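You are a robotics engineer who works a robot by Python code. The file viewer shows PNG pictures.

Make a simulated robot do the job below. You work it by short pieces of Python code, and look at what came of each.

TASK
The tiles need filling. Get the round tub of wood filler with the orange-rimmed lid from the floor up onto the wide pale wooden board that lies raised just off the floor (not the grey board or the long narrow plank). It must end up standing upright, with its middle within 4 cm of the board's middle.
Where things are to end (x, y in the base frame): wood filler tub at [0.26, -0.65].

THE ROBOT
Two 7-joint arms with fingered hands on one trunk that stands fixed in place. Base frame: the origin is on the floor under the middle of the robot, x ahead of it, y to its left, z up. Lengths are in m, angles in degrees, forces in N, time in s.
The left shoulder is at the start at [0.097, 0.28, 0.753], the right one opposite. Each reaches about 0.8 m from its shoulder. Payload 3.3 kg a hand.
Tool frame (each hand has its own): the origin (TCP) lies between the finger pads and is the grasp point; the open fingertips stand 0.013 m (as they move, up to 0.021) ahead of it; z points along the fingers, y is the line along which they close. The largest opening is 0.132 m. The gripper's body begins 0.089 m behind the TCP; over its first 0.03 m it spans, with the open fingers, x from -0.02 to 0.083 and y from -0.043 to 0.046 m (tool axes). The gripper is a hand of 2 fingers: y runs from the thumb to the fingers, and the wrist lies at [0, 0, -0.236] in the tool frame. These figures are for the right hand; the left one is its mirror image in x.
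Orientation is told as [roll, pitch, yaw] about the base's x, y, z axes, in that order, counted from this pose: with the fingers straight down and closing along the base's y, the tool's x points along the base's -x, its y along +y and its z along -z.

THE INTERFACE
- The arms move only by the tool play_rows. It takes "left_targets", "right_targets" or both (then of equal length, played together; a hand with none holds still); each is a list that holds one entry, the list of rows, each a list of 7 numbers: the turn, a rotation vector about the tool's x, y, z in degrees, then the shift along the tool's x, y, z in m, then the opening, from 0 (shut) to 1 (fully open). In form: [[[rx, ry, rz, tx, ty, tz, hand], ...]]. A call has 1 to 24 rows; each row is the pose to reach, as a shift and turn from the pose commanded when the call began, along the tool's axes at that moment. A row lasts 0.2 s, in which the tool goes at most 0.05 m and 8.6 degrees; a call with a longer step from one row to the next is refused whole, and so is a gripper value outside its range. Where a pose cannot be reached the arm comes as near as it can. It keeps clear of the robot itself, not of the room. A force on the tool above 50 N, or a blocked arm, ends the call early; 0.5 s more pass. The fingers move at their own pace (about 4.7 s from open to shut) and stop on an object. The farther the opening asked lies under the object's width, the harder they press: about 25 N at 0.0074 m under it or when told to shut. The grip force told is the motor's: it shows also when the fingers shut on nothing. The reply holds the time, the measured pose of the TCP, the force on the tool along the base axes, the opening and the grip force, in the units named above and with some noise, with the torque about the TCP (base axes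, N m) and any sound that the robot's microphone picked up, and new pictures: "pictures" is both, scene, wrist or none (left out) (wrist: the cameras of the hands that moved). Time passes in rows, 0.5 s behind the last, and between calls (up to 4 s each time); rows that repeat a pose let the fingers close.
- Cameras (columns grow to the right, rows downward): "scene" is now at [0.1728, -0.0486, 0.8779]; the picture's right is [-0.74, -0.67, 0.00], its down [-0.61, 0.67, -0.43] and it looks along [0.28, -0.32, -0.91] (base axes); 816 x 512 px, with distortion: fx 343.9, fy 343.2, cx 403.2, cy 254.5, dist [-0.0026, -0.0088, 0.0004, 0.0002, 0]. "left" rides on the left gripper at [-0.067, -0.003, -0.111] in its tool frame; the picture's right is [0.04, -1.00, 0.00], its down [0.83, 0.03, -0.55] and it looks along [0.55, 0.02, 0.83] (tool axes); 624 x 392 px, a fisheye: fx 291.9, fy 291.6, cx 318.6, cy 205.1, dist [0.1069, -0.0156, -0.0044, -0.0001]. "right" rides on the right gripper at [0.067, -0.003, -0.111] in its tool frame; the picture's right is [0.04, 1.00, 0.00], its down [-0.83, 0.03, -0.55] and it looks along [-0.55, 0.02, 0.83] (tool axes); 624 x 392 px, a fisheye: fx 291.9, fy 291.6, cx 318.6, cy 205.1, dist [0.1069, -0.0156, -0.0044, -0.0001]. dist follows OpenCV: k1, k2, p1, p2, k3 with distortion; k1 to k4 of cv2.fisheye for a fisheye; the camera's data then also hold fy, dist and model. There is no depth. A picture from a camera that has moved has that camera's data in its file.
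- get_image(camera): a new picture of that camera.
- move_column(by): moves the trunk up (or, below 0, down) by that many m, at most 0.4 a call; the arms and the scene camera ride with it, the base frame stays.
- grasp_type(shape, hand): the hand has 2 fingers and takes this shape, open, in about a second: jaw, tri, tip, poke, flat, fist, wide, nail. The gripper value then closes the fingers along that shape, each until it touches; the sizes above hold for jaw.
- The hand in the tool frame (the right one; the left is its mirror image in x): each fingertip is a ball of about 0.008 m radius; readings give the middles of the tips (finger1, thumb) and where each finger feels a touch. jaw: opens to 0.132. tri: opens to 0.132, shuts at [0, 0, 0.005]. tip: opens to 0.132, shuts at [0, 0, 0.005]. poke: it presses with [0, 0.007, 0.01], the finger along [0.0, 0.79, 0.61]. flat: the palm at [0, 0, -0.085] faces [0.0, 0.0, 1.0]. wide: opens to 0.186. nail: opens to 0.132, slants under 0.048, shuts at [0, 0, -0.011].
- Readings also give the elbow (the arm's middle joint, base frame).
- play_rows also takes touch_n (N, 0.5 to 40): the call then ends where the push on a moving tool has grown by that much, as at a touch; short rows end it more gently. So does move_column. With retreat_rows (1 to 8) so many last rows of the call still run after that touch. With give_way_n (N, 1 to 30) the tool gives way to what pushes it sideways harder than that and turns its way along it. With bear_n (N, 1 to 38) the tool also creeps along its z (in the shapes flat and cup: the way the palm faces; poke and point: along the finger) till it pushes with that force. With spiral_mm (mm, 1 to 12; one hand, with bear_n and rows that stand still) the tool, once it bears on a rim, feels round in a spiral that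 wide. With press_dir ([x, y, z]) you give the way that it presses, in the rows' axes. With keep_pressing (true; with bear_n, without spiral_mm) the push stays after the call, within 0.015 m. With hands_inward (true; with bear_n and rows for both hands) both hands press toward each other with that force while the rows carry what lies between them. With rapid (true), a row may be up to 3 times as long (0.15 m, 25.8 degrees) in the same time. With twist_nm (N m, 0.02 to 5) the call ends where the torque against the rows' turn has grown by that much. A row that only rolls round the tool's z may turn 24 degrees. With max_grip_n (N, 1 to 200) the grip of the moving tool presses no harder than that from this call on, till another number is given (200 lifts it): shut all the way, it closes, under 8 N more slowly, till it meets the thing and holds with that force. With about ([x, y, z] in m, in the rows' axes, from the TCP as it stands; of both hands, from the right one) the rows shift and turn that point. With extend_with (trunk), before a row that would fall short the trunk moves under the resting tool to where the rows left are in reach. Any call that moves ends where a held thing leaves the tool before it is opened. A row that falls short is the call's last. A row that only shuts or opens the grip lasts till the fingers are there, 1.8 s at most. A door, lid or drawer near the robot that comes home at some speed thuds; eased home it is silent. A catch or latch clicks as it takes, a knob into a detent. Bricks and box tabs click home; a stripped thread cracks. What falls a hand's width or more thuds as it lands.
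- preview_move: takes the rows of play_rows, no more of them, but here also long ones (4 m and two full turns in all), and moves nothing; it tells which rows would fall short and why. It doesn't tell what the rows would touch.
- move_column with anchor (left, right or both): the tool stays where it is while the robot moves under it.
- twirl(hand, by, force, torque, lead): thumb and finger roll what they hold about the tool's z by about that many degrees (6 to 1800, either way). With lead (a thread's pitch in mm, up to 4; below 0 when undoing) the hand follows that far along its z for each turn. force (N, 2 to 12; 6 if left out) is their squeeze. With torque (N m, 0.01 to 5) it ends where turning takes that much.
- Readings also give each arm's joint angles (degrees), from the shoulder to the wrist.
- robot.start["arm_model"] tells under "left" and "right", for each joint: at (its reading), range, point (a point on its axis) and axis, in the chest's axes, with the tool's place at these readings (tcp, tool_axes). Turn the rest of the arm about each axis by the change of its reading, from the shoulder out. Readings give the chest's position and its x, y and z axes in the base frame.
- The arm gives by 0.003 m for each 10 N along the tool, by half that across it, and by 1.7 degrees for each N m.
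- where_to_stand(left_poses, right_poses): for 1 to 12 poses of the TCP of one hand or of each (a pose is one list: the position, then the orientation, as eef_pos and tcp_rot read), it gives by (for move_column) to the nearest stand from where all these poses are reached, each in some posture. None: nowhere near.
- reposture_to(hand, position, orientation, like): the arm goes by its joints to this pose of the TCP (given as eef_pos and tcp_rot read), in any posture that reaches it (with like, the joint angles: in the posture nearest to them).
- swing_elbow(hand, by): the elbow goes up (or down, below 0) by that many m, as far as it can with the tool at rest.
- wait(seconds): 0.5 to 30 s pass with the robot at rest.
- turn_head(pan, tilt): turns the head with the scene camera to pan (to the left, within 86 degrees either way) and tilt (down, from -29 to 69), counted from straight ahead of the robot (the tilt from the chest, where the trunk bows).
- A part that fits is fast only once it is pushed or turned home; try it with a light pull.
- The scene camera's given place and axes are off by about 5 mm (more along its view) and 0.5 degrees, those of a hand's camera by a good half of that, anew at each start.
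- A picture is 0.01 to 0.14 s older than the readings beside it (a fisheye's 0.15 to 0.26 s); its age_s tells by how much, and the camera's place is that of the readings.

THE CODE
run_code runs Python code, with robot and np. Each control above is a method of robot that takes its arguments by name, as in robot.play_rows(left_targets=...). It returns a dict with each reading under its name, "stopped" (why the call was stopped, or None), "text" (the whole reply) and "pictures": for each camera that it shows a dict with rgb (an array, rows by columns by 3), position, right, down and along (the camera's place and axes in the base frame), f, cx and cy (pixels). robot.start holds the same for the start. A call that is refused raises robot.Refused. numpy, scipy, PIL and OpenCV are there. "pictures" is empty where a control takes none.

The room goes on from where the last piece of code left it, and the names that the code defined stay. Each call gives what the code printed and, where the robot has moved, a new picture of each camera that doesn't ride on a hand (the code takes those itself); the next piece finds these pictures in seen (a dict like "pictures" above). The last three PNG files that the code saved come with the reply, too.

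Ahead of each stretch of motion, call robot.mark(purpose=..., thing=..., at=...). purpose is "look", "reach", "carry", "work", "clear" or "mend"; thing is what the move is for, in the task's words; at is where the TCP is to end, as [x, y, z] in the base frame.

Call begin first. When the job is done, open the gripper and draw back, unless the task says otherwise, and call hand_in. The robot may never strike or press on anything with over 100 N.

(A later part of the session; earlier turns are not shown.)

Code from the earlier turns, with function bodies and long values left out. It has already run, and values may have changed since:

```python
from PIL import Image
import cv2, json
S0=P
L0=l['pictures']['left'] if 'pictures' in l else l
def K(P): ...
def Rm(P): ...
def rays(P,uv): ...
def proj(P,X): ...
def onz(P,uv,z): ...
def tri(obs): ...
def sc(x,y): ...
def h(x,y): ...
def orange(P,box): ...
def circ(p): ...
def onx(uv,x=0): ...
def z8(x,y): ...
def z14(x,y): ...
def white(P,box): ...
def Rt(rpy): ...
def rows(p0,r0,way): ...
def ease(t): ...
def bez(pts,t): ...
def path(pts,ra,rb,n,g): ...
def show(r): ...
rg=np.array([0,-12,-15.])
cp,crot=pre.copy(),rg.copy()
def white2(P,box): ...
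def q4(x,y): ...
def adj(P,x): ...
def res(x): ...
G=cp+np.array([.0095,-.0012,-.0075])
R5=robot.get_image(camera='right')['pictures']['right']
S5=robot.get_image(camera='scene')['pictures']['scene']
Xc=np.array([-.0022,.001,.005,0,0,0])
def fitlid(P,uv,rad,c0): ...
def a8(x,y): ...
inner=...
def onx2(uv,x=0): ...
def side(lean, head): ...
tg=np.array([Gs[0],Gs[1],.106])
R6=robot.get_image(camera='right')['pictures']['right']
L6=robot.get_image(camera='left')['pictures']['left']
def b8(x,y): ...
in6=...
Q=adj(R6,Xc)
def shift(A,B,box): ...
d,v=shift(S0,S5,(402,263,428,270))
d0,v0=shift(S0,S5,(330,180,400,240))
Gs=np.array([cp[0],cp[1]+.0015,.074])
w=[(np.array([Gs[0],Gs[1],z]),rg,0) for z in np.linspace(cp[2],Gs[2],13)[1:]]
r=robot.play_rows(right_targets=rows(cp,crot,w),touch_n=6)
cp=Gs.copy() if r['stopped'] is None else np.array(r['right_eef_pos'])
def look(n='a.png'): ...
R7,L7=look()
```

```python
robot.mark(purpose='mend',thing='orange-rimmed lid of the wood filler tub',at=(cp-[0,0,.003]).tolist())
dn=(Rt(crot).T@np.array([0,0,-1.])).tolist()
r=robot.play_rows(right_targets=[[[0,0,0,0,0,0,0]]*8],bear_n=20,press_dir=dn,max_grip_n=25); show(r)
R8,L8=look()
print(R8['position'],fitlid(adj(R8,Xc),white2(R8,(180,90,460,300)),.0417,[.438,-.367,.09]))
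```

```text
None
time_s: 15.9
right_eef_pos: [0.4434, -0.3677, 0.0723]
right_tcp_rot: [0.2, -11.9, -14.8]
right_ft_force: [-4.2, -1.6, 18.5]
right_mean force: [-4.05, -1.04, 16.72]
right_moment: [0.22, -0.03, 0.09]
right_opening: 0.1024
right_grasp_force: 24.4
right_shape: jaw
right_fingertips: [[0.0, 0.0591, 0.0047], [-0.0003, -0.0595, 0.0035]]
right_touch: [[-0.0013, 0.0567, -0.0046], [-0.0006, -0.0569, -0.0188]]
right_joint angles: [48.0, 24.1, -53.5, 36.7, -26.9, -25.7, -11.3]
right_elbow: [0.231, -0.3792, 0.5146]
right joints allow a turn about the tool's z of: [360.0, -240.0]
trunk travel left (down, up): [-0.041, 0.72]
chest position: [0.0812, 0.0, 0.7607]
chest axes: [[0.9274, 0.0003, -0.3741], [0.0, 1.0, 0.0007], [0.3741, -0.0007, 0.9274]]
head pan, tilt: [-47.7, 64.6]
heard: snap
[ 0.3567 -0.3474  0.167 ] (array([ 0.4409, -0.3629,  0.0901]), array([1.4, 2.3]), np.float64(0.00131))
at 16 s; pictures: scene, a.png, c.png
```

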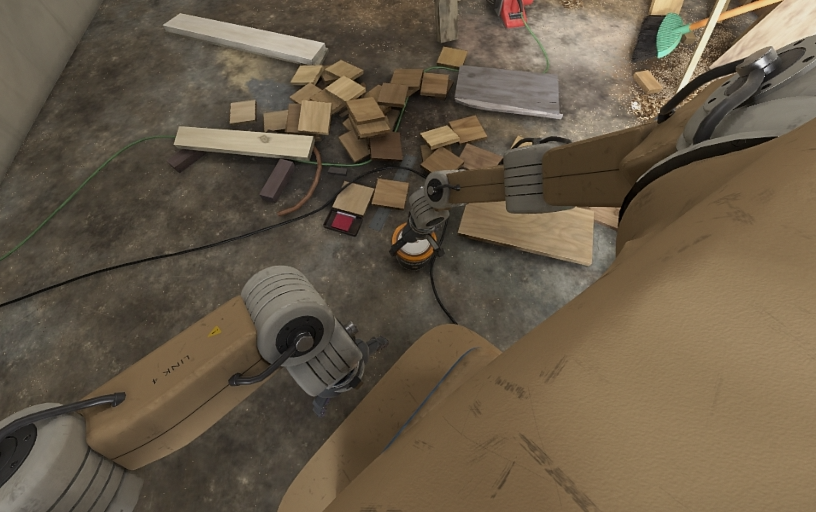

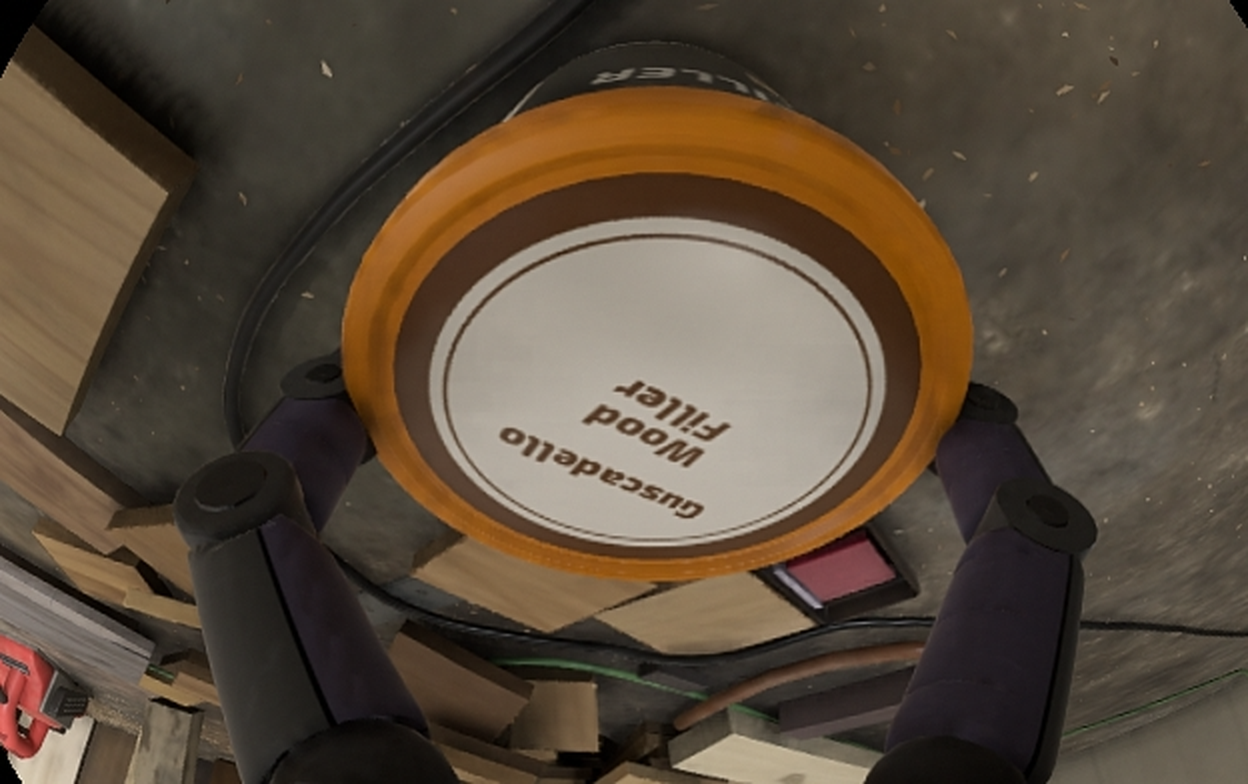

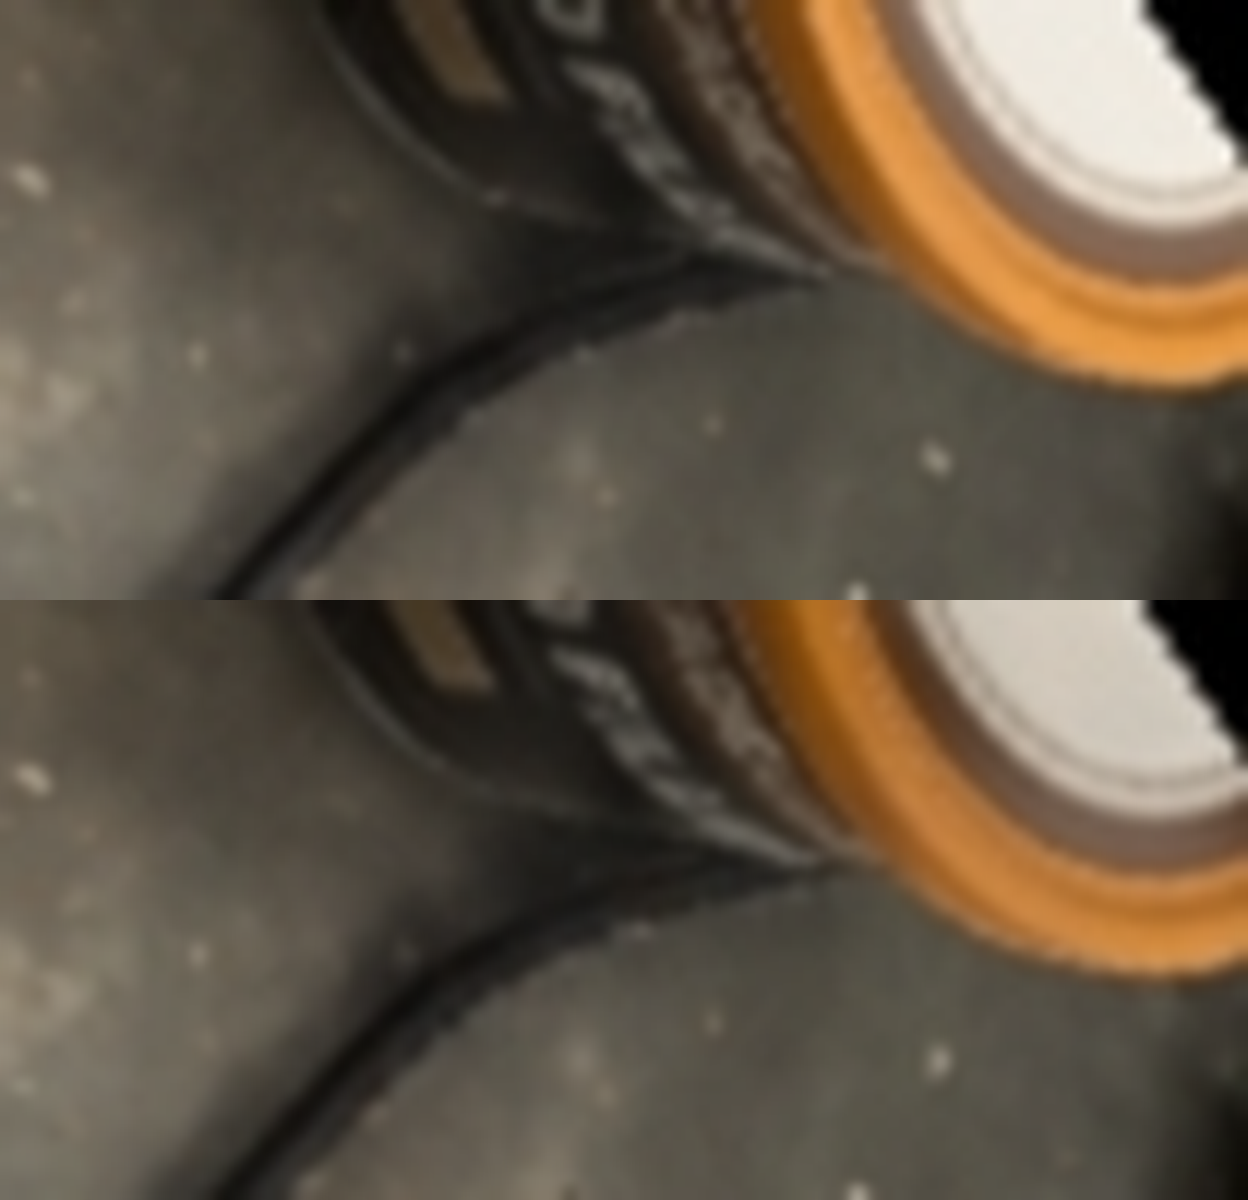

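```python
robot.mark(purpose='mend',thing='wood filler tub',at=[.435,-.364,.051])
r=robot.play_rows(right_targets=[[[0,0,0,0,0,0,1]]],max_grip_n=200); show(r)
R9,L9=look()
def white2(P,box):
    hsv=cv2.cvtColor(P['rgb'],cv2.COLOR_RGB2HSV)
    m=((hsv[...,1]<60)&(hsv[...,2]>145)).astype(np.uint8)
    mm=np.zeros_like(m); x0,y0,x1,y1=box; mm[y0:y1,x0:x1]=m[y0:y1,x0:x1]
    mm=cv2.morphologyEx(mm,cv2.MORPH_CLOSE,np.ones((5,5),np.uint8))
    c,_=cv2.findContours(mm,cv2.RETR_EXTERNAL,cv2.CHAIN_APPROX_NONE)
    q=cv2.convexHull(max(c,key=cv2.contourArea)).reshape(-1,2).astype(float)
    d=q-q.mean(0); return q+0.2*d/np.linalg.norm(d,axis=1)[:,None]
print(R9['position'],fitlid(adj(R9,Xc),white2(R9,(180,90,460,300)),.0417,[.438,-.367,.09]))
print('open prox',onx2([h(*p) for p in [(352,400),(350,450),(346,500),(372,560),(400,650),(432,730)]]).round(4).tolist())
print('open prox',onx2([h(*p) for p in [(938,430),(948,480),(956,530),(930,600),(905,680),(888,735)]]).round(4).tolist())
OPEN=[(.074,.005,.008),(.070,-.018,.009),(.058,-.049,.0115),(.031,-.093,.0125)]
GRIP=[(.0565,.005,.008),(.0615,-.018,.009),(.0605,-.051,.0115),(.031,-.093,.0125)]
def clear(F,tcp,rr,c):
    A=Rt(rr);m=9
    for a,b in zip(F,F[1:]):
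        for t in np.linspace(0,1,12):
            y,z,rad=np.array(a)+(np.array(b)-a)*t
            for sg in(1,-1):
                p=tcp+A@[0,sg*y,z];dr=np.linalg.norm(p[:2]-c)-.059;dz=max(.080-p[2],p[2]-.093)
                m=min(m,(np.hypot(max(dr,0),max(dz,0)) if max(dr,dz)>0 else max(dr,dz))-rad)
    return m
C=np.array([.4385,-.364])
for lean in (35,40,45,50,55,60):
    rr=[0,-lean,-15]
    print(lean,[(zt,round(1000*clear(OPEN,np.r_[C,zt]-Rt(rr)[:,2]*.005,rr,C),1).item(),round(1000*clear(GRIP,np.r_[C,zt]-Rt(rr)[:,2]*.005,rr,C),1).item()) for zt in (.04,.045,.05,.055,.06,.065)])
```

```text
None
time_s: 18.4
right_eef_pos: [0.4432, -0.3687, 0.0737]
right_tcp_rot: [0.2, -11.8, -14.8]
right_ft_force: [0.2, 1.1, 0.8]
right_mean force: [-0.4, -0.42, 1.01]
right_moment: [0.02, 0.0, -0.01]
right_opening: 0.1319
right_grasp_force: 0.0
right_shape: jaw
right_fingertips: [[-0.001, 0.0744, 0.006], [0.0002, -0.075, 0.0048]]
right_joint angles: [47.7, 24.7, -53.3, 38.2, -27.2, -26.4, -10.8]
right_elbow: [0.2285, -0.3794, 0.5156]
right joints allow a turn about the tool's z of: [360.0, -240.0]
trunk travel left (down, up): [-0.042, 0.719]
chest position: [0.0818, -0.0024, 0.7596]
chest axes: [[0.9268, 0.0007, -0.3755], [0.0, 1.0, 0.0018], [0.3755, -0.0017, 0.9268]]
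head pan, tilt: [-47.7, 64.6]
[ 0.356  -0.3477  0.1677] (array([ 0.4367, -0.3642,  0.0906]), array([-0.2, -0. ]), np.float64(5e-05))
open prox [[0.0, -0.0613, -0.0115], [0.0, -0.0547, -0.028], [0.0, -0.05, -0.0411], [0.0, -0.0409, -0.0534], [0.0, -0.0321, -0.0679], [0.0, -0.0255, -0.0781]]
open prox [[0.0, 0.0599, -0.0151], [0.0, 0.0547, -0.0312], [0.0, 0.0503, -0.0442], [0.0, 0.0396, -0.0584], [0.0, 0.0313, -0.071], [0.0, 0.0268, -0.0783]]
35 [(0.04, -7.4, -5.2), (0.045, -6.0, -3.9), (0.05, -4.6, -4.4), (0.055, -3.6, -4.8), (0.06, -2.3, -5.0), (0.065, -0.9, -6.4)]
40 [(0.04, -4.9, -3.1), (0.045, -4.3, -2.4), (0.05, -3.6, -3.3), (0.055, -2.6, -4.1), (0.06, -1.7, -4.6), (0.065, -0.6, -6.0)]
45 [(0.04, -1.9, -0.0), (0.045, -1.9, -0.5), (0.05, -1.8, -1.8), (0.055, -1.1, -3.0), (0.06, -0.8, -3.9), (0.065, -0.1, -5.3)]
50 [(0.04, 0.6, 2.9), (0.045, 0.5, 1.8), (0.05, 0.5, -0.1), (0.055, 0.5, -1.8), (0.06, 0.6, -3.1), (0.065, 0.8, -4.5)]
55 [(0.04, 3.5, 5.5), (0.045, 2.6, 4.4), (0.05, 2.2, 2.1), (0.055, 1.9, -0.1), (0.06, 1.9, -1.9), (0.065, 1.9, -3.6)]
60 [(0.04, 6.9, 8.7), (0.045, 5.3, 7.4), (0.05, 4.2, 4.5), (0.055, 3.2, 1.8), (0.06, 2.9, -0.6), (0.065, 2.9, -2.5)]
at 18 s; pictures: scene, a.png, c.png
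```

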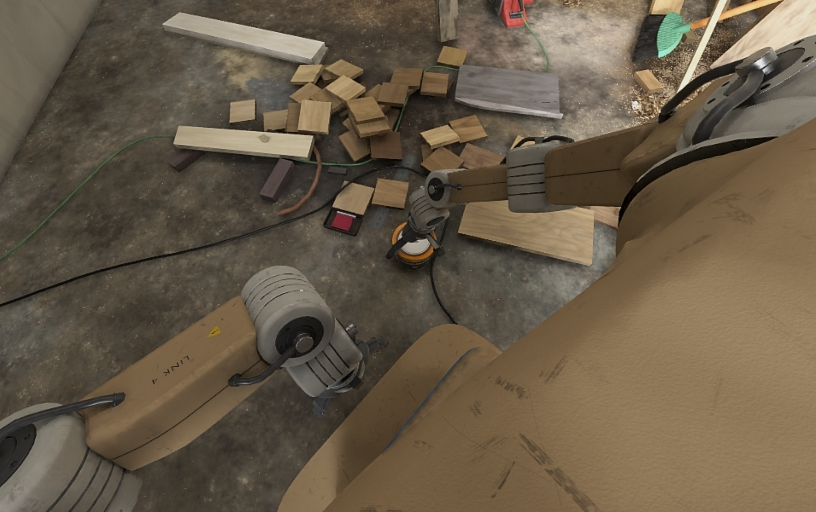

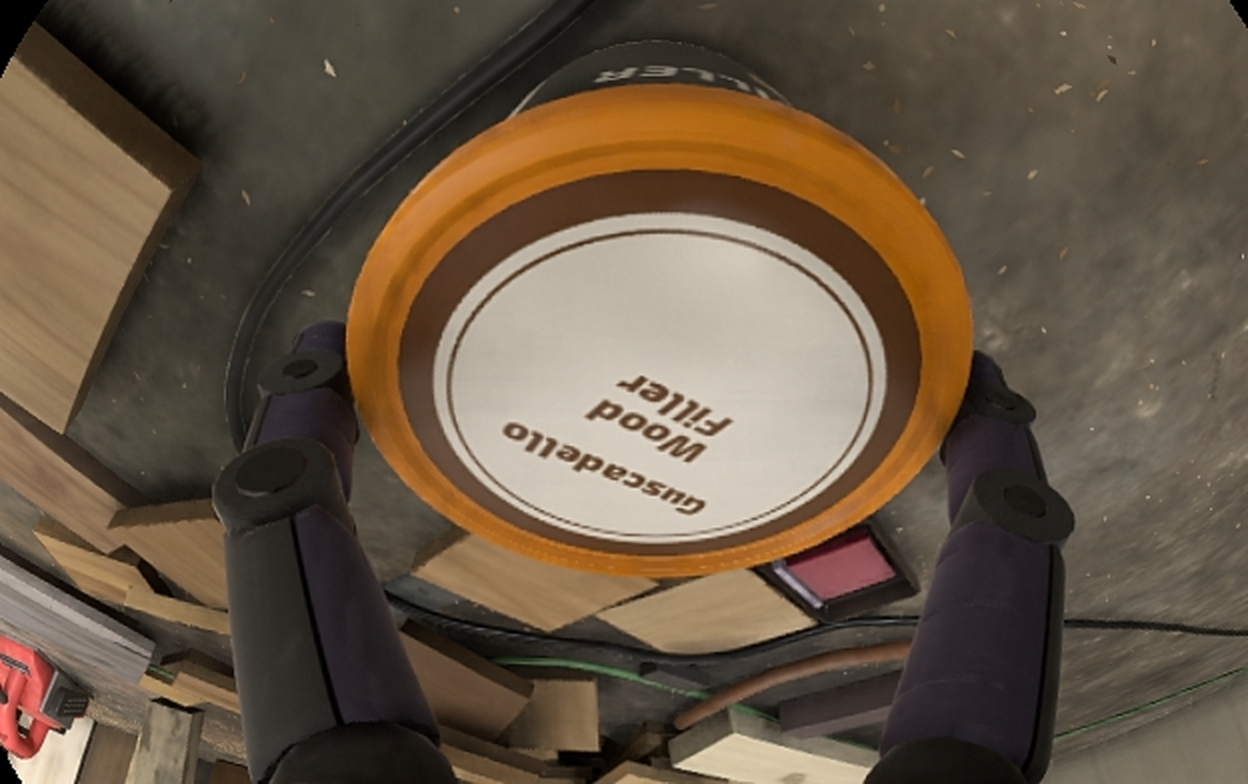

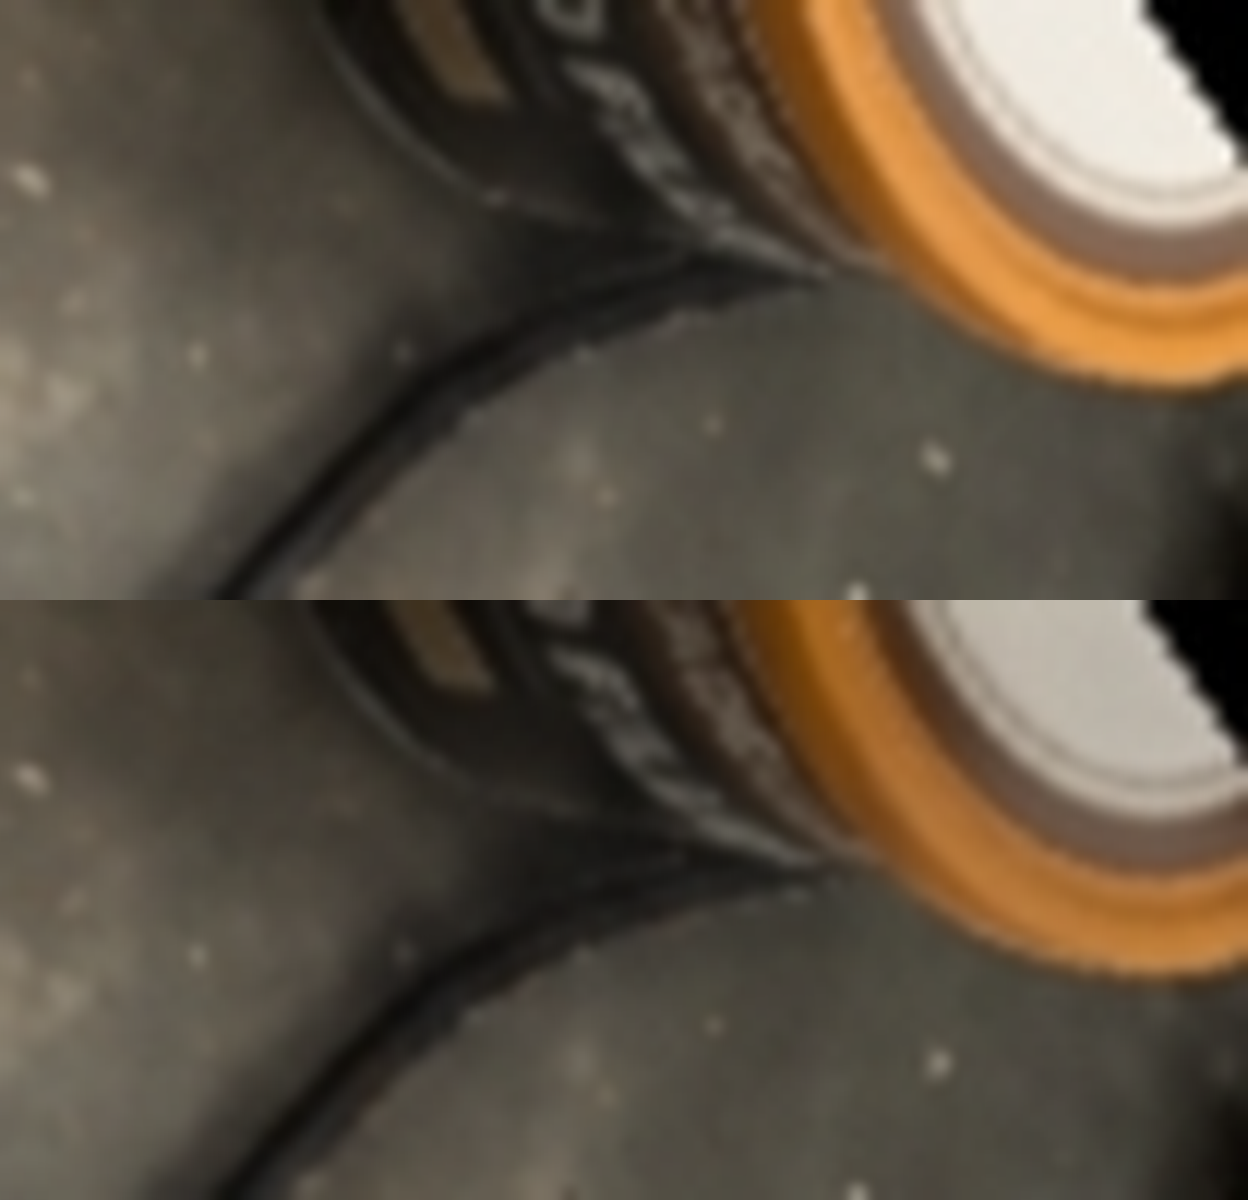

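```python
cp=np.array(r['right_eef_pos']); crot=rg.copy()
def ok(pos,rr):
    t=robot.preview_move(right_targets=rows(cp,crot,[(np.array([pos[0],pos[1],.16]),rr,1),(pos,rr,1)]))['text'].split('\n')[0]
    return t
for lean in (50,55,58):
    for nm,xy,heads in (('pick',C,(15,0,-15,-30)),('place',np.array([.258,-.65]),(-40,-55,-66))):
        for head in heads:
            rr=[0,-lean,head];lo,hi=.03,.16
            for _ in range(5):
                m=(lo+hi)/2
                t=ok(np.r_[xy,m]-Rt(rr)[:,2]*.005,rr)
                if t.startswith('every'): hi=m
                else: lo=m;tt=t
            print(lean,nm,head,round(hi,3),tt[28:130])
```

```text
50 pick 15 0.079  row 2 (row 2: the arm is stretched; short by 0.005 m and 0.0 degrees; no clear posture reaches the la
50 pick 0 0.067  row 2 (row 2: the arm is stretched; short by 0.009 m and 0.0 degrees; no clear posture reaches the la
50 pick -15 0.062  row 2 (row 2: the arm is stretched; short by 0.018 m and 0.0 degrees; no clear posture reaches the la
50 pick -30 0.071  row 2 (row 2: the arm is stretched; short by 0.007 m and 0.0 degrees; no clear posture reaches the la
50 place -40 0.099  row 2 (row 2: the arm is stretched; short by 0.007 m and 0.0 degrees; no clear posture reaches the la
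50 place -55 0.087  row 2 (row 2: the arm is stretched; short by 0.011 m and 0.0 degrees; no clear posture reaches the la
50 place -66 0.083  row 2 (row 2: the arm is stretched; short by 0.008 m and 0.0 degrees; no clear posture reaches the la
55 pick 15 0.091  row 2 (row 2: the arm is stretched; short by 0.008 m and 0.0 degrees; no clear posture reaches the la
55 pick 0 0.079  row 2 (row 2: the arm is stretched; short by 0.008 m and 0.0 degrees; no clear posture reaches the la
55 pick -15 0.079  row 2 (row 2: the arm is stretched; short by 0.018 m and 0.0 degrees; no clear posture reaches the la
55 pick -30 0.083  row 2 (row 2: the arm is stretched; short by 0.006 m and 0.0 degrees; no clear posture reaches the la
55 place -40 0.111  row 2 (row 2: the arm is stretched; short by 0.008 m and 0.0 degrees; no clear posture reaches the la
55 place -55 0.095  row 2 (row 2: the arm is stretched; short by 0.02 m and 0.0 degrees; no clear posture reaches the las
55 place -66 0.095  row 2 (row 2: the arm is stretched; short by 0.007 m and 0.0 degrees; no clear posture reaches the la
58 pick 15 0.103  row 2 (row 2: the arm is stretched; short by 0.005 m and 0.0 degrees; no clear posture reaches the la
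58 pick 0 0.087  row 2 (row 2: the arm is stretched; short by 0.009 m and 0.0 degrees; no clear posture reaches the la
58 pick -15 0.087  row 2 (row 2: the arm is stretched; short by 0.022 m and 0.0 degrees; no clear posture reaches the la
58 pick -30 0.091  row 2 (row 2: the arm is stretched; short by 0.008 m and 0.0 degrees; no clear posture reaches the la
58 place -40 0.119  row 2 (row 2: the arm is stretched; short by 0.007 m and 0.0 degrees; no clear posture reaches the la
58 place -55 0.103  row 2 (row 2: the arm is stretched; short by 0.008 m and 0.0 degrees; no clear posture reaches the la
58 place -66 0.103  row 2 (row 2: the arm is stretched; short by 0.006 m and 0.0 degrees; no clear posture reaches the la
at 18 s; pictures: scene
```

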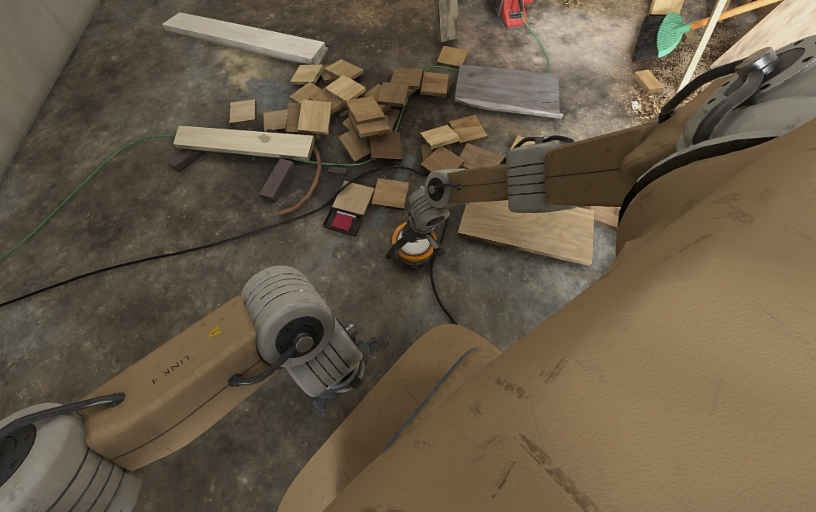

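```python
C=np.array([.4378,-.364])
rs=np.array([0,-55,-8.]); hd=np.array([np.cos(np.radians(rs[2])),np.sin(np.radians(rs[2])),0])
G2=np.r_[C,.046]-Rt(rs)[:,2]*.005
pre2=G2-hd*.03; pre2[2]=.108
w=path([cp,cp+[-.008,.005,.03],pre2],crot,rs,10,1)
print([round(clear(OPEN,p,q,C)*1000,1).item() for p,q,_ in w],clear(OPEN,cp,crot,C))
pv=robot.preview_move(right_targets=rows(cp,crot,w))['text'];print(pv)
assert pv.startswith('every')
robot.mark(purpose='mend',thing='wood filler tub',at=G2.tolist())
r=robot.play_rows(right_targets=rows(cp,crot,w)); show(r)
assert r['stopped'] is None
r=robot.move_column(by=-0.041,anchor='left'); print(r['text'])
cp=np.array(r['right_eef_pos']);crot=np.array(r['right_tcp_rot'])
R10,L10=look()
print(robot.preview_move(right_targets=rows(cp,crot,[(G2,rs,1),(G2-[0,0,.005],rs,1),(G2-[0,0,.01],rs,1),(G2-[0,0,.015],rs,1)]))['text'])
```

```text
[-2.0, -0.2, 1.3, 3.3, 5.5, 7.9, 11.0, 13.7, 15.5, 16.1] -0.0025981411082744267
every row is in reach
right fingertips at the last pose, as now bent (base frame): [[0.418, -0.285, 0.1], [0.397, -0.432, 0.1]]
None
time_s: 21.0
right_eef_pos: [0.403, -0.3567, 0.1036]
right_tcp_rot: [-0.4, -54.9, -7.5]
right_ft_force: [0.8, -0.4, -0.1]
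right_moment: [-0.02, 0.01, 0.0]
right_opening: 0.1309
right_grasp_force: 0.1
right_shape: jaw
right_fingertips: [[-0.0001, 0.074, 0.005], [-0.0001, -0.0736, 0.0041]]
right_joint angles: [23.0, 21.2, -71.1, 39.8, 46.5, -5.7, -20.6]
right_elbow: [0.1126, -0.3605, 0.4744]
right joints allow a turn about the tool's z of: [360.0, -200.0]
trunk travel left (down, up): [-0.042, 0.719]
chest position: [0.082, -0.0015, 0.7583]
chest axes: [[0.9272, 0.0006, -0.3746], [0.0, 1.0, 0.0017], [0.3746, -0.0015, 0.9272]]
head pan, tilt: [-47.7, 64.6]
time_s: 21.9
left_eef_pos: [0.2815, -0.0267, 0.2789]
left_tcp_rot: [0.1, 0.1, 0.0]
left_ft_force: [0.3, -0.7, -0.5]
left_moment: [0.01, 0.0, -0.03]
left_opening: 0.1321
left_grasp_force: 0.0
left_shape: jaw
left_fingertips: [[0.0, 0.074, 0.0044], [-0.0002, -0.0757, 0.0048]]
left_joint angles: [84.8, -17.9, -100.9, 82.7, -84.8, -26.3, -78.1]
left_elbow: [0.3361, 0.164, 0.6105]
left hand out of reach, approached as far as the arm can: row 1
right_eef_pos: [0.4036, -0.358, 0.0889]
right_tcp_rot: [-0.4, -54.9, -7.5]
right_ft_force: [-0.5, -0.5, 0.3]
right_moment: [0.0, -0.01, 0.02]
right_opening: 0.1309
right_grasp_force: 0.0
right_shape: jaw
right_fingertips: [[-0.0001, 0.074, 0.005], [-0.0001, -0.0736, 0.0041]]
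right_joint angles: [23.9, 21.5, -71.6, 40.4, 47.0, -6.2, -20.4]
right_elbow: [0.1164, -0.3614, 0.4583]
trunk travel left (down, up): [-0.029, 0.732]
chest position: [0.0851, -0.0022, 0.7458]
chest axes: [[0.9199, 0.0006, -0.3922], [0.0, 1.0, 0.0017], [0.3922, -0.0015, 0.9199]]
head pan, tilt: [-47.7, 64.6]
right hand would fall short: row 1, 2, 3, 4 (row 1: the arm is stretched; short by 0.014 m and 0.0 degrees; no clear posture reaches the last pose from here; with extend_with the robot looks for a place from which the rows are in reach)
right fingertips at the last pose, as now bent (base frame): [[0.448, -0.29, 0.032], [0.426, -0.436, 0.032]]
at 22 s; pictures: scene, a.png, c.png
```

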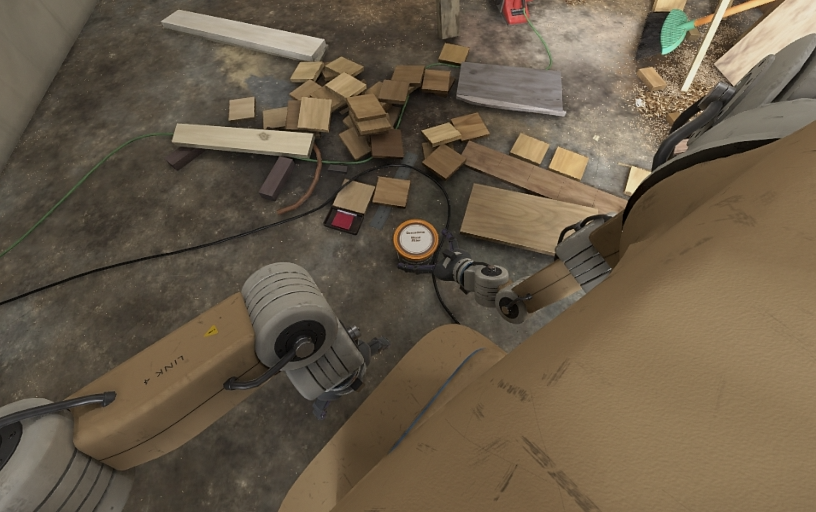

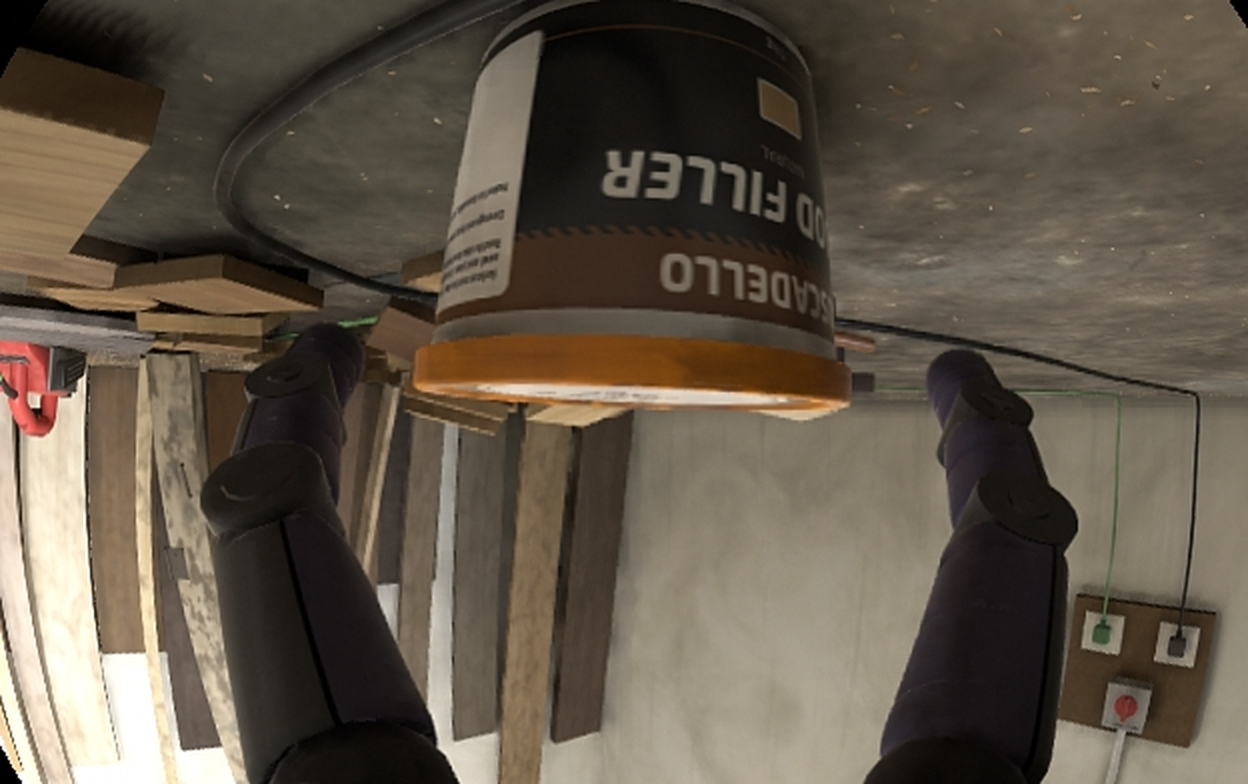

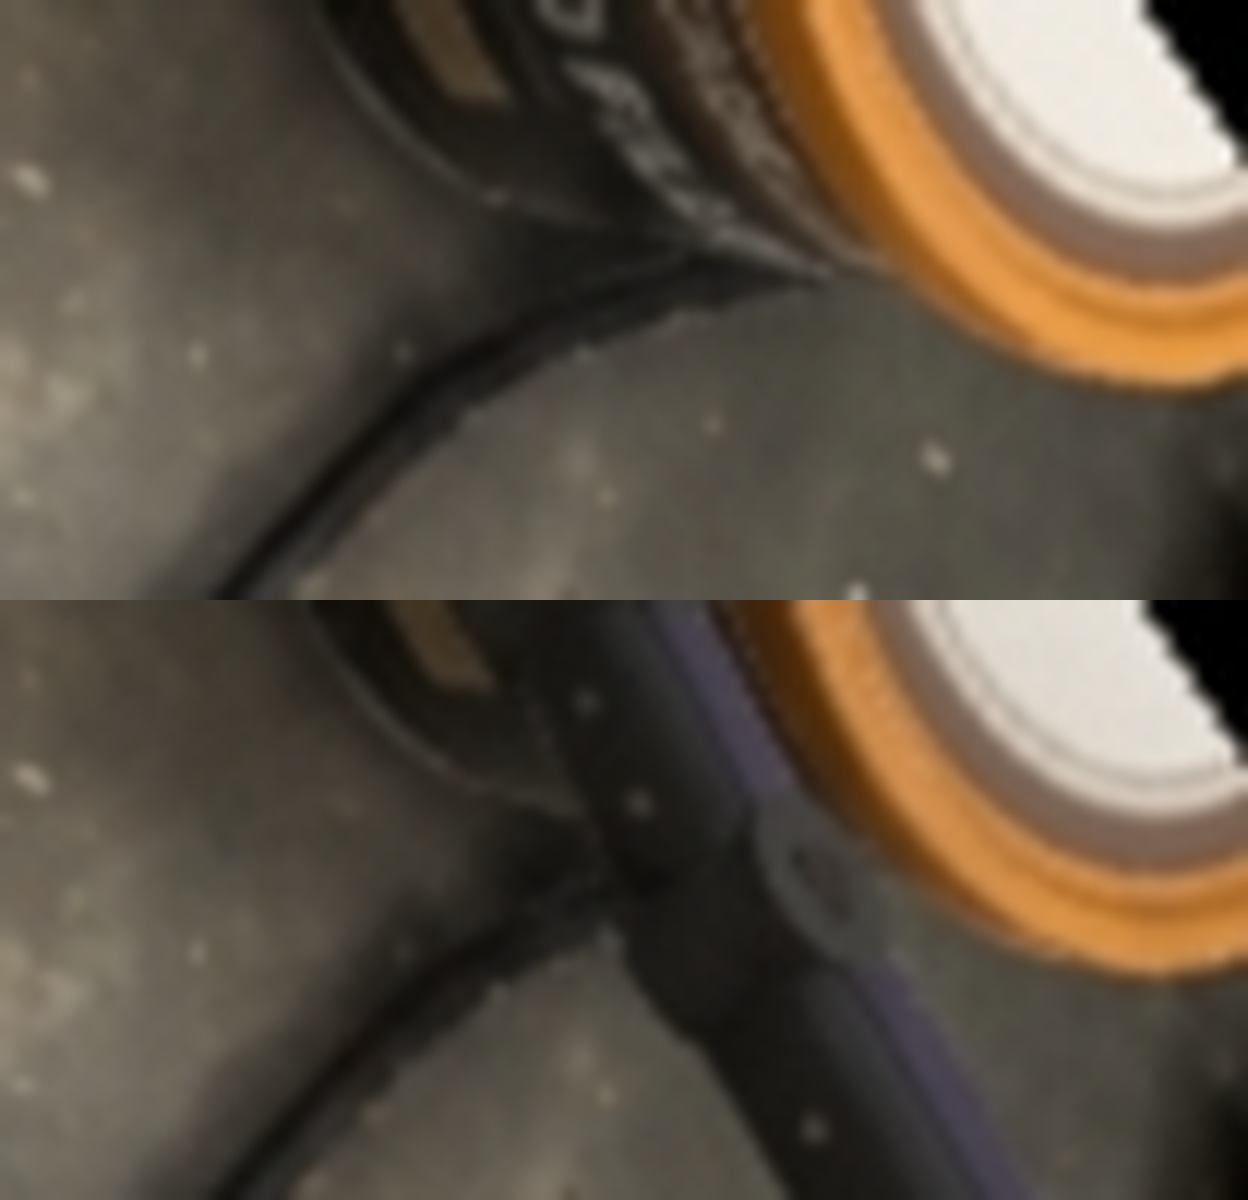

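```python
robot.mark(purpose='reach',thing='wood filler tub',at=G2.tolist())
r=robot.move_column(by=-0.028); print(r['text'])
cp=np.array(r['right_eef_pos']);crot=np.array(r['right_tcp_rot'])
R11,L11=look()
print(robot.preview_move(right_targets=rows(cp,crot,[(G2,rs,1),(G2-[0,0,.005],rs,1),(G2-[0,0,.01],rs,1),(G2-[0,0,.015],rs,1)]))['text'])
def tang(P,l,rr,rad):
    d=rays(P,[l,rr]);u=d[:,:2]/np.linalg.norm(d[:,:2],axis=1)[:,None];m=u.sum(0);m/=np.linalg.norm(m)
    a=np.arccos(u[0]@u[1])/2;dist=rad/np.sin(a)
    return (P['position'][:2]+m*dist).round(4),(P['position'][2]+d[:,2]/np.linalg.norm(d[:,:2],axis=1)*dist*np.cos(a)).round(4),round(dist,4)
Q=adj(R10,Xc);print(Q['position'])
print('lid top',tang(Q,h(414,386),h(850,403),.0585),'lid low',tang(Q,h(417,351),h(850,370),.0585))
print('body top',tang(Q,h(434,335),h(836,352),.054),'mid',tang(Q,h(452,200),h(827,215),.051),'low',tang(Q,h(475,85),h(815,100),.047))
```

```text
time_s: 23.0
left_eef_pos: [0.2737, -0.0262, 0.2443]
left_tcp_rot: [0.0, 1.8, 0.1]
left_ft_force: [0.6, 0.7, 0.2]
left_moment: [-0.03, -0.03, 0.03]
left_opening: 0.1321
left_grasp_force: 0.0
left_shape: jaw
left_fingertips: [[0.0, 0.074, 0.0044], [-0.0002, -0.0757, 0.0048]]
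left_joint angles: [86.0, -18.1, -102.2, 83.4, -83.7, -25.7, -77.0]
left_elbow: [0.3388, 0.1626, 0.5773]
right_eef_pos: [0.4022, -0.3585, 0.0613]
right_tcp_rot: [0.0, -54.7, -7.7]
right_ft_force: [0.4, -0.4, 0.4]
right_moment: [0.0, 0.03, 0.0]
right_opening: 0.1309
right_grasp_force: 0.0
right_shape: jaw
right_fingertips: [[-0.0001, 0.074, 0.005], [-0.0001, -0.0736, 0.0041]]
right_joint angles: [17.7, 18.8, -45.2, 47.9, 36.5, 4.8, -40.6]
right_elbow: [0.0885, -0.3527, 0.4294]
trunk travel left (down, up): [-0.001, 0.76]
chest position: [0.0927, -0.0022, 0.7205]
chest axes: [[0.9027, 0.0007, -0.4303], [0.0, 1.0, 0.0016], [0.4303, -0.0015, 0.9027]]
head pan, tilt: [-47.7, 64.6]
the left hand was carried 0.01 m aside
every row is in reach
right fingertips at the last pose, as now bent (base frame): [[0.45, -0.29, 0.032], [0.428, -0.436, 0.032]]
[ 0.28045026 -0.34571552  0.09885008]
lid top (array([ 0.4415, -0.3657]), array([0.0911, 0.0914]), np.float64(0.1622)) lid low (array([ 0.442 , -0.3657]), array([0.0822, 0.083 ]), np.float64(0.1628))
body top (array([ 0.44  , -0.3652]), array([0.0779, 0.0785]), np.float64(0.1608)) mid (array([ 0.4367, -0.365 ]), array([0.0428, 0.043 ]), np.float64(0.1574)) low (array([ 0.4312, -0.364 ]), array([0.0113, 0.0119]), np.float64(0.1519))
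at 23 s; pictures: scene, a.png, c.png
```

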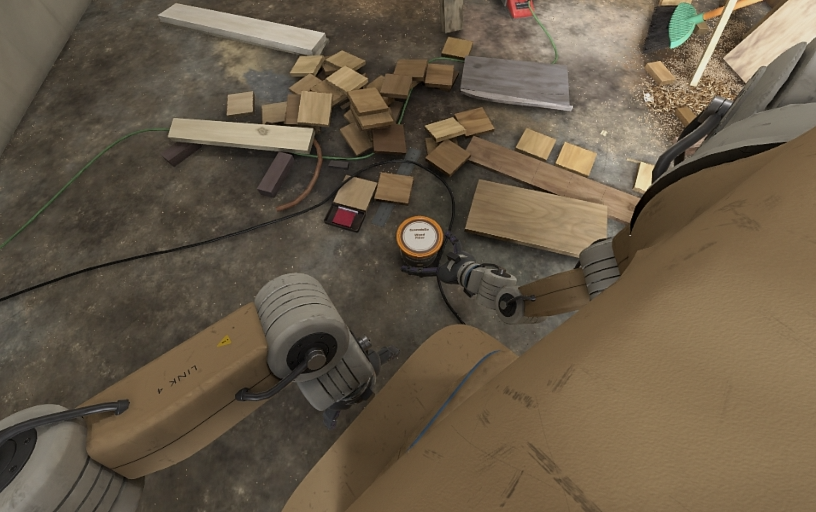

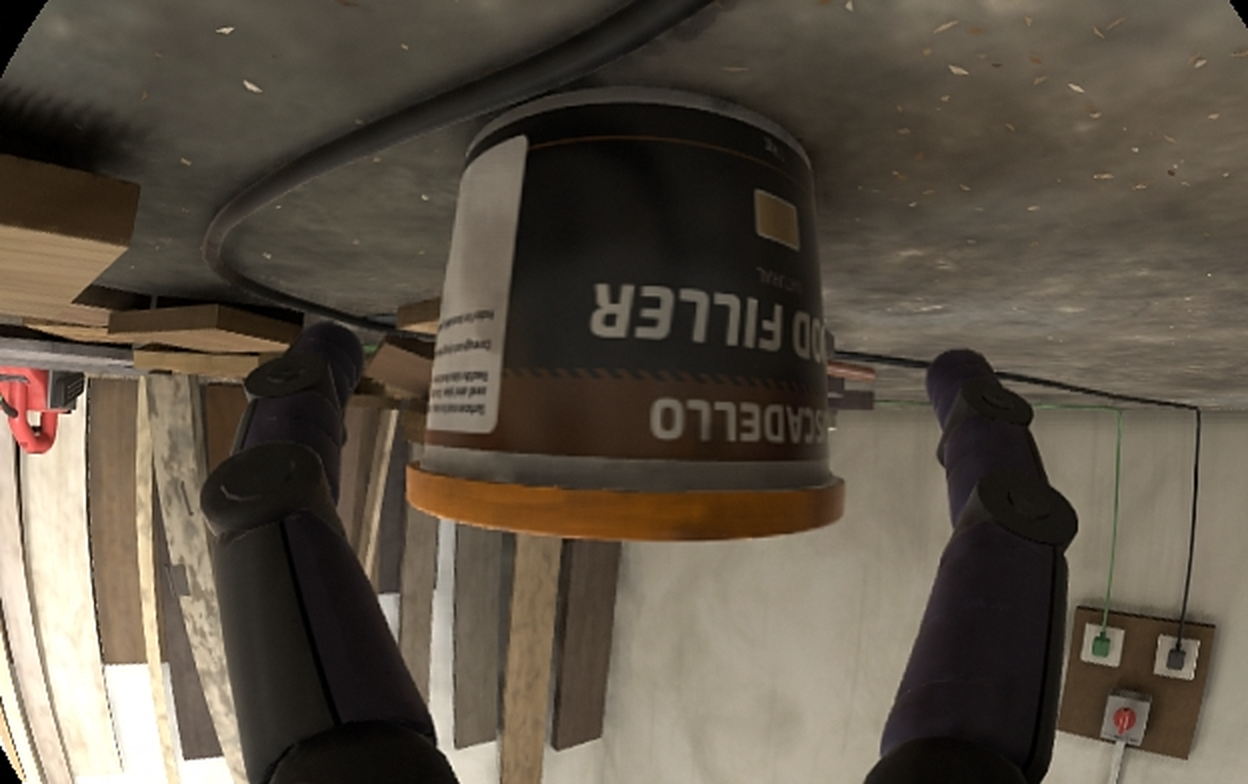

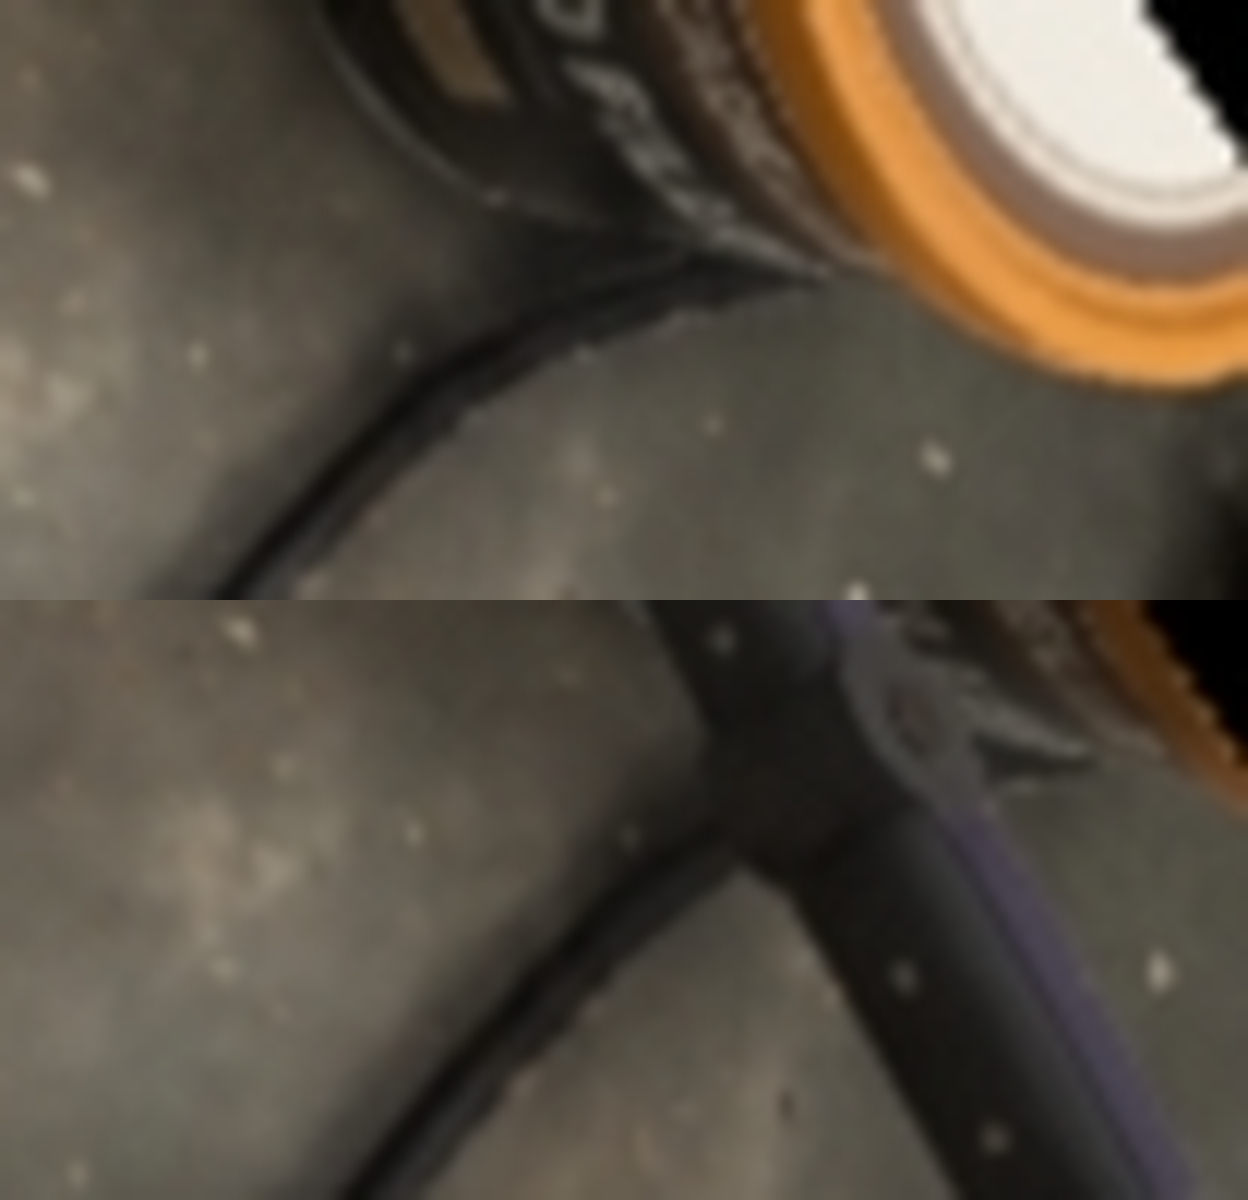

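```python
Q=adj(R11,Xc)
t=tang(Q,h(406,472),h(846,487),.058);print(t)
C=np.array([.439,t[0][1]+(.439-t[0][0])*-.13]);print(C)
G2=np.r_[C,.048]-Rt(rs)[:,2]*.005
w=[(bez([cp,[.415,-.362,G2[2]],G2],i/8),crot+(rs-crot)*i/8,1) for i in range(1,9)]
robot.mark(purpose='reach',thing='wood filler tub',at=G2.tolist())
r=robot.play_rows(right_targets=rows(cp,crot,w),touch_n=4); show(r)
cp=G2.copy() if r['stopped'] is None else np.array(r['right_eef_pos']); crot=rs.copy()
print(G2)
R12=robot.get_image(camera='right')['pictures']['right']
Image.fromarray(R12['rgb']).resize((1248,784),Image.LANCZOS).save('a.png')
S12=robot.get_image(camera='scene')['pictures']['scene']
Image.fromarray(S12['rgb']).crop((380,195,500,300)).resize((1080,945),Image.LANCZOS).save('b.png')
```

```text
(array([ 0.4374, -0.3654]), array([0.085 , 0.0849]), np.float64(0.1597))
[ 0.439    -0.365608]
None
time_s: 25.1
right_eef_pos: [0.4365, -0.3635, 0.051]
right_tcp_rot: [0.0, -55.3, -8.2]
right_ft_force: [-0.6, 0.5, 0.0]
right_moment: [-0.02, -0.02, -0.02]
right_opening: 0.1309
right_grasp_force: 0.0
right_shape: jaw
right_fingertips: [[-0.0001, 0.074, 0.005], [-0.0001, -0.0736, 0.0041]]
right_joint angles: [25.7, 13.4, -42.6, 32.5, 33.3, 11.7, -38.9]
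right_elbow: [0.1332, -0.3309, 0.4262]
right joints allow a turn about the tool's z of: [360.0, -200.0]
trunk travel left (down, up): [-0.001, 0.76]
chest position: [0.0929, -0.0021, 0.7204]
chest axes: [[0.9026, 0.0007, -0.4305], [0.0, 1.0, 0.0016], [0.4305, -0.0014, 0.9026]]
head pan, tilt: [-47.7, 64.6]
[ 0.4349441  -0.36503798  0.05086788]
at 25 s; pictures: scene, a.png, b.png
```

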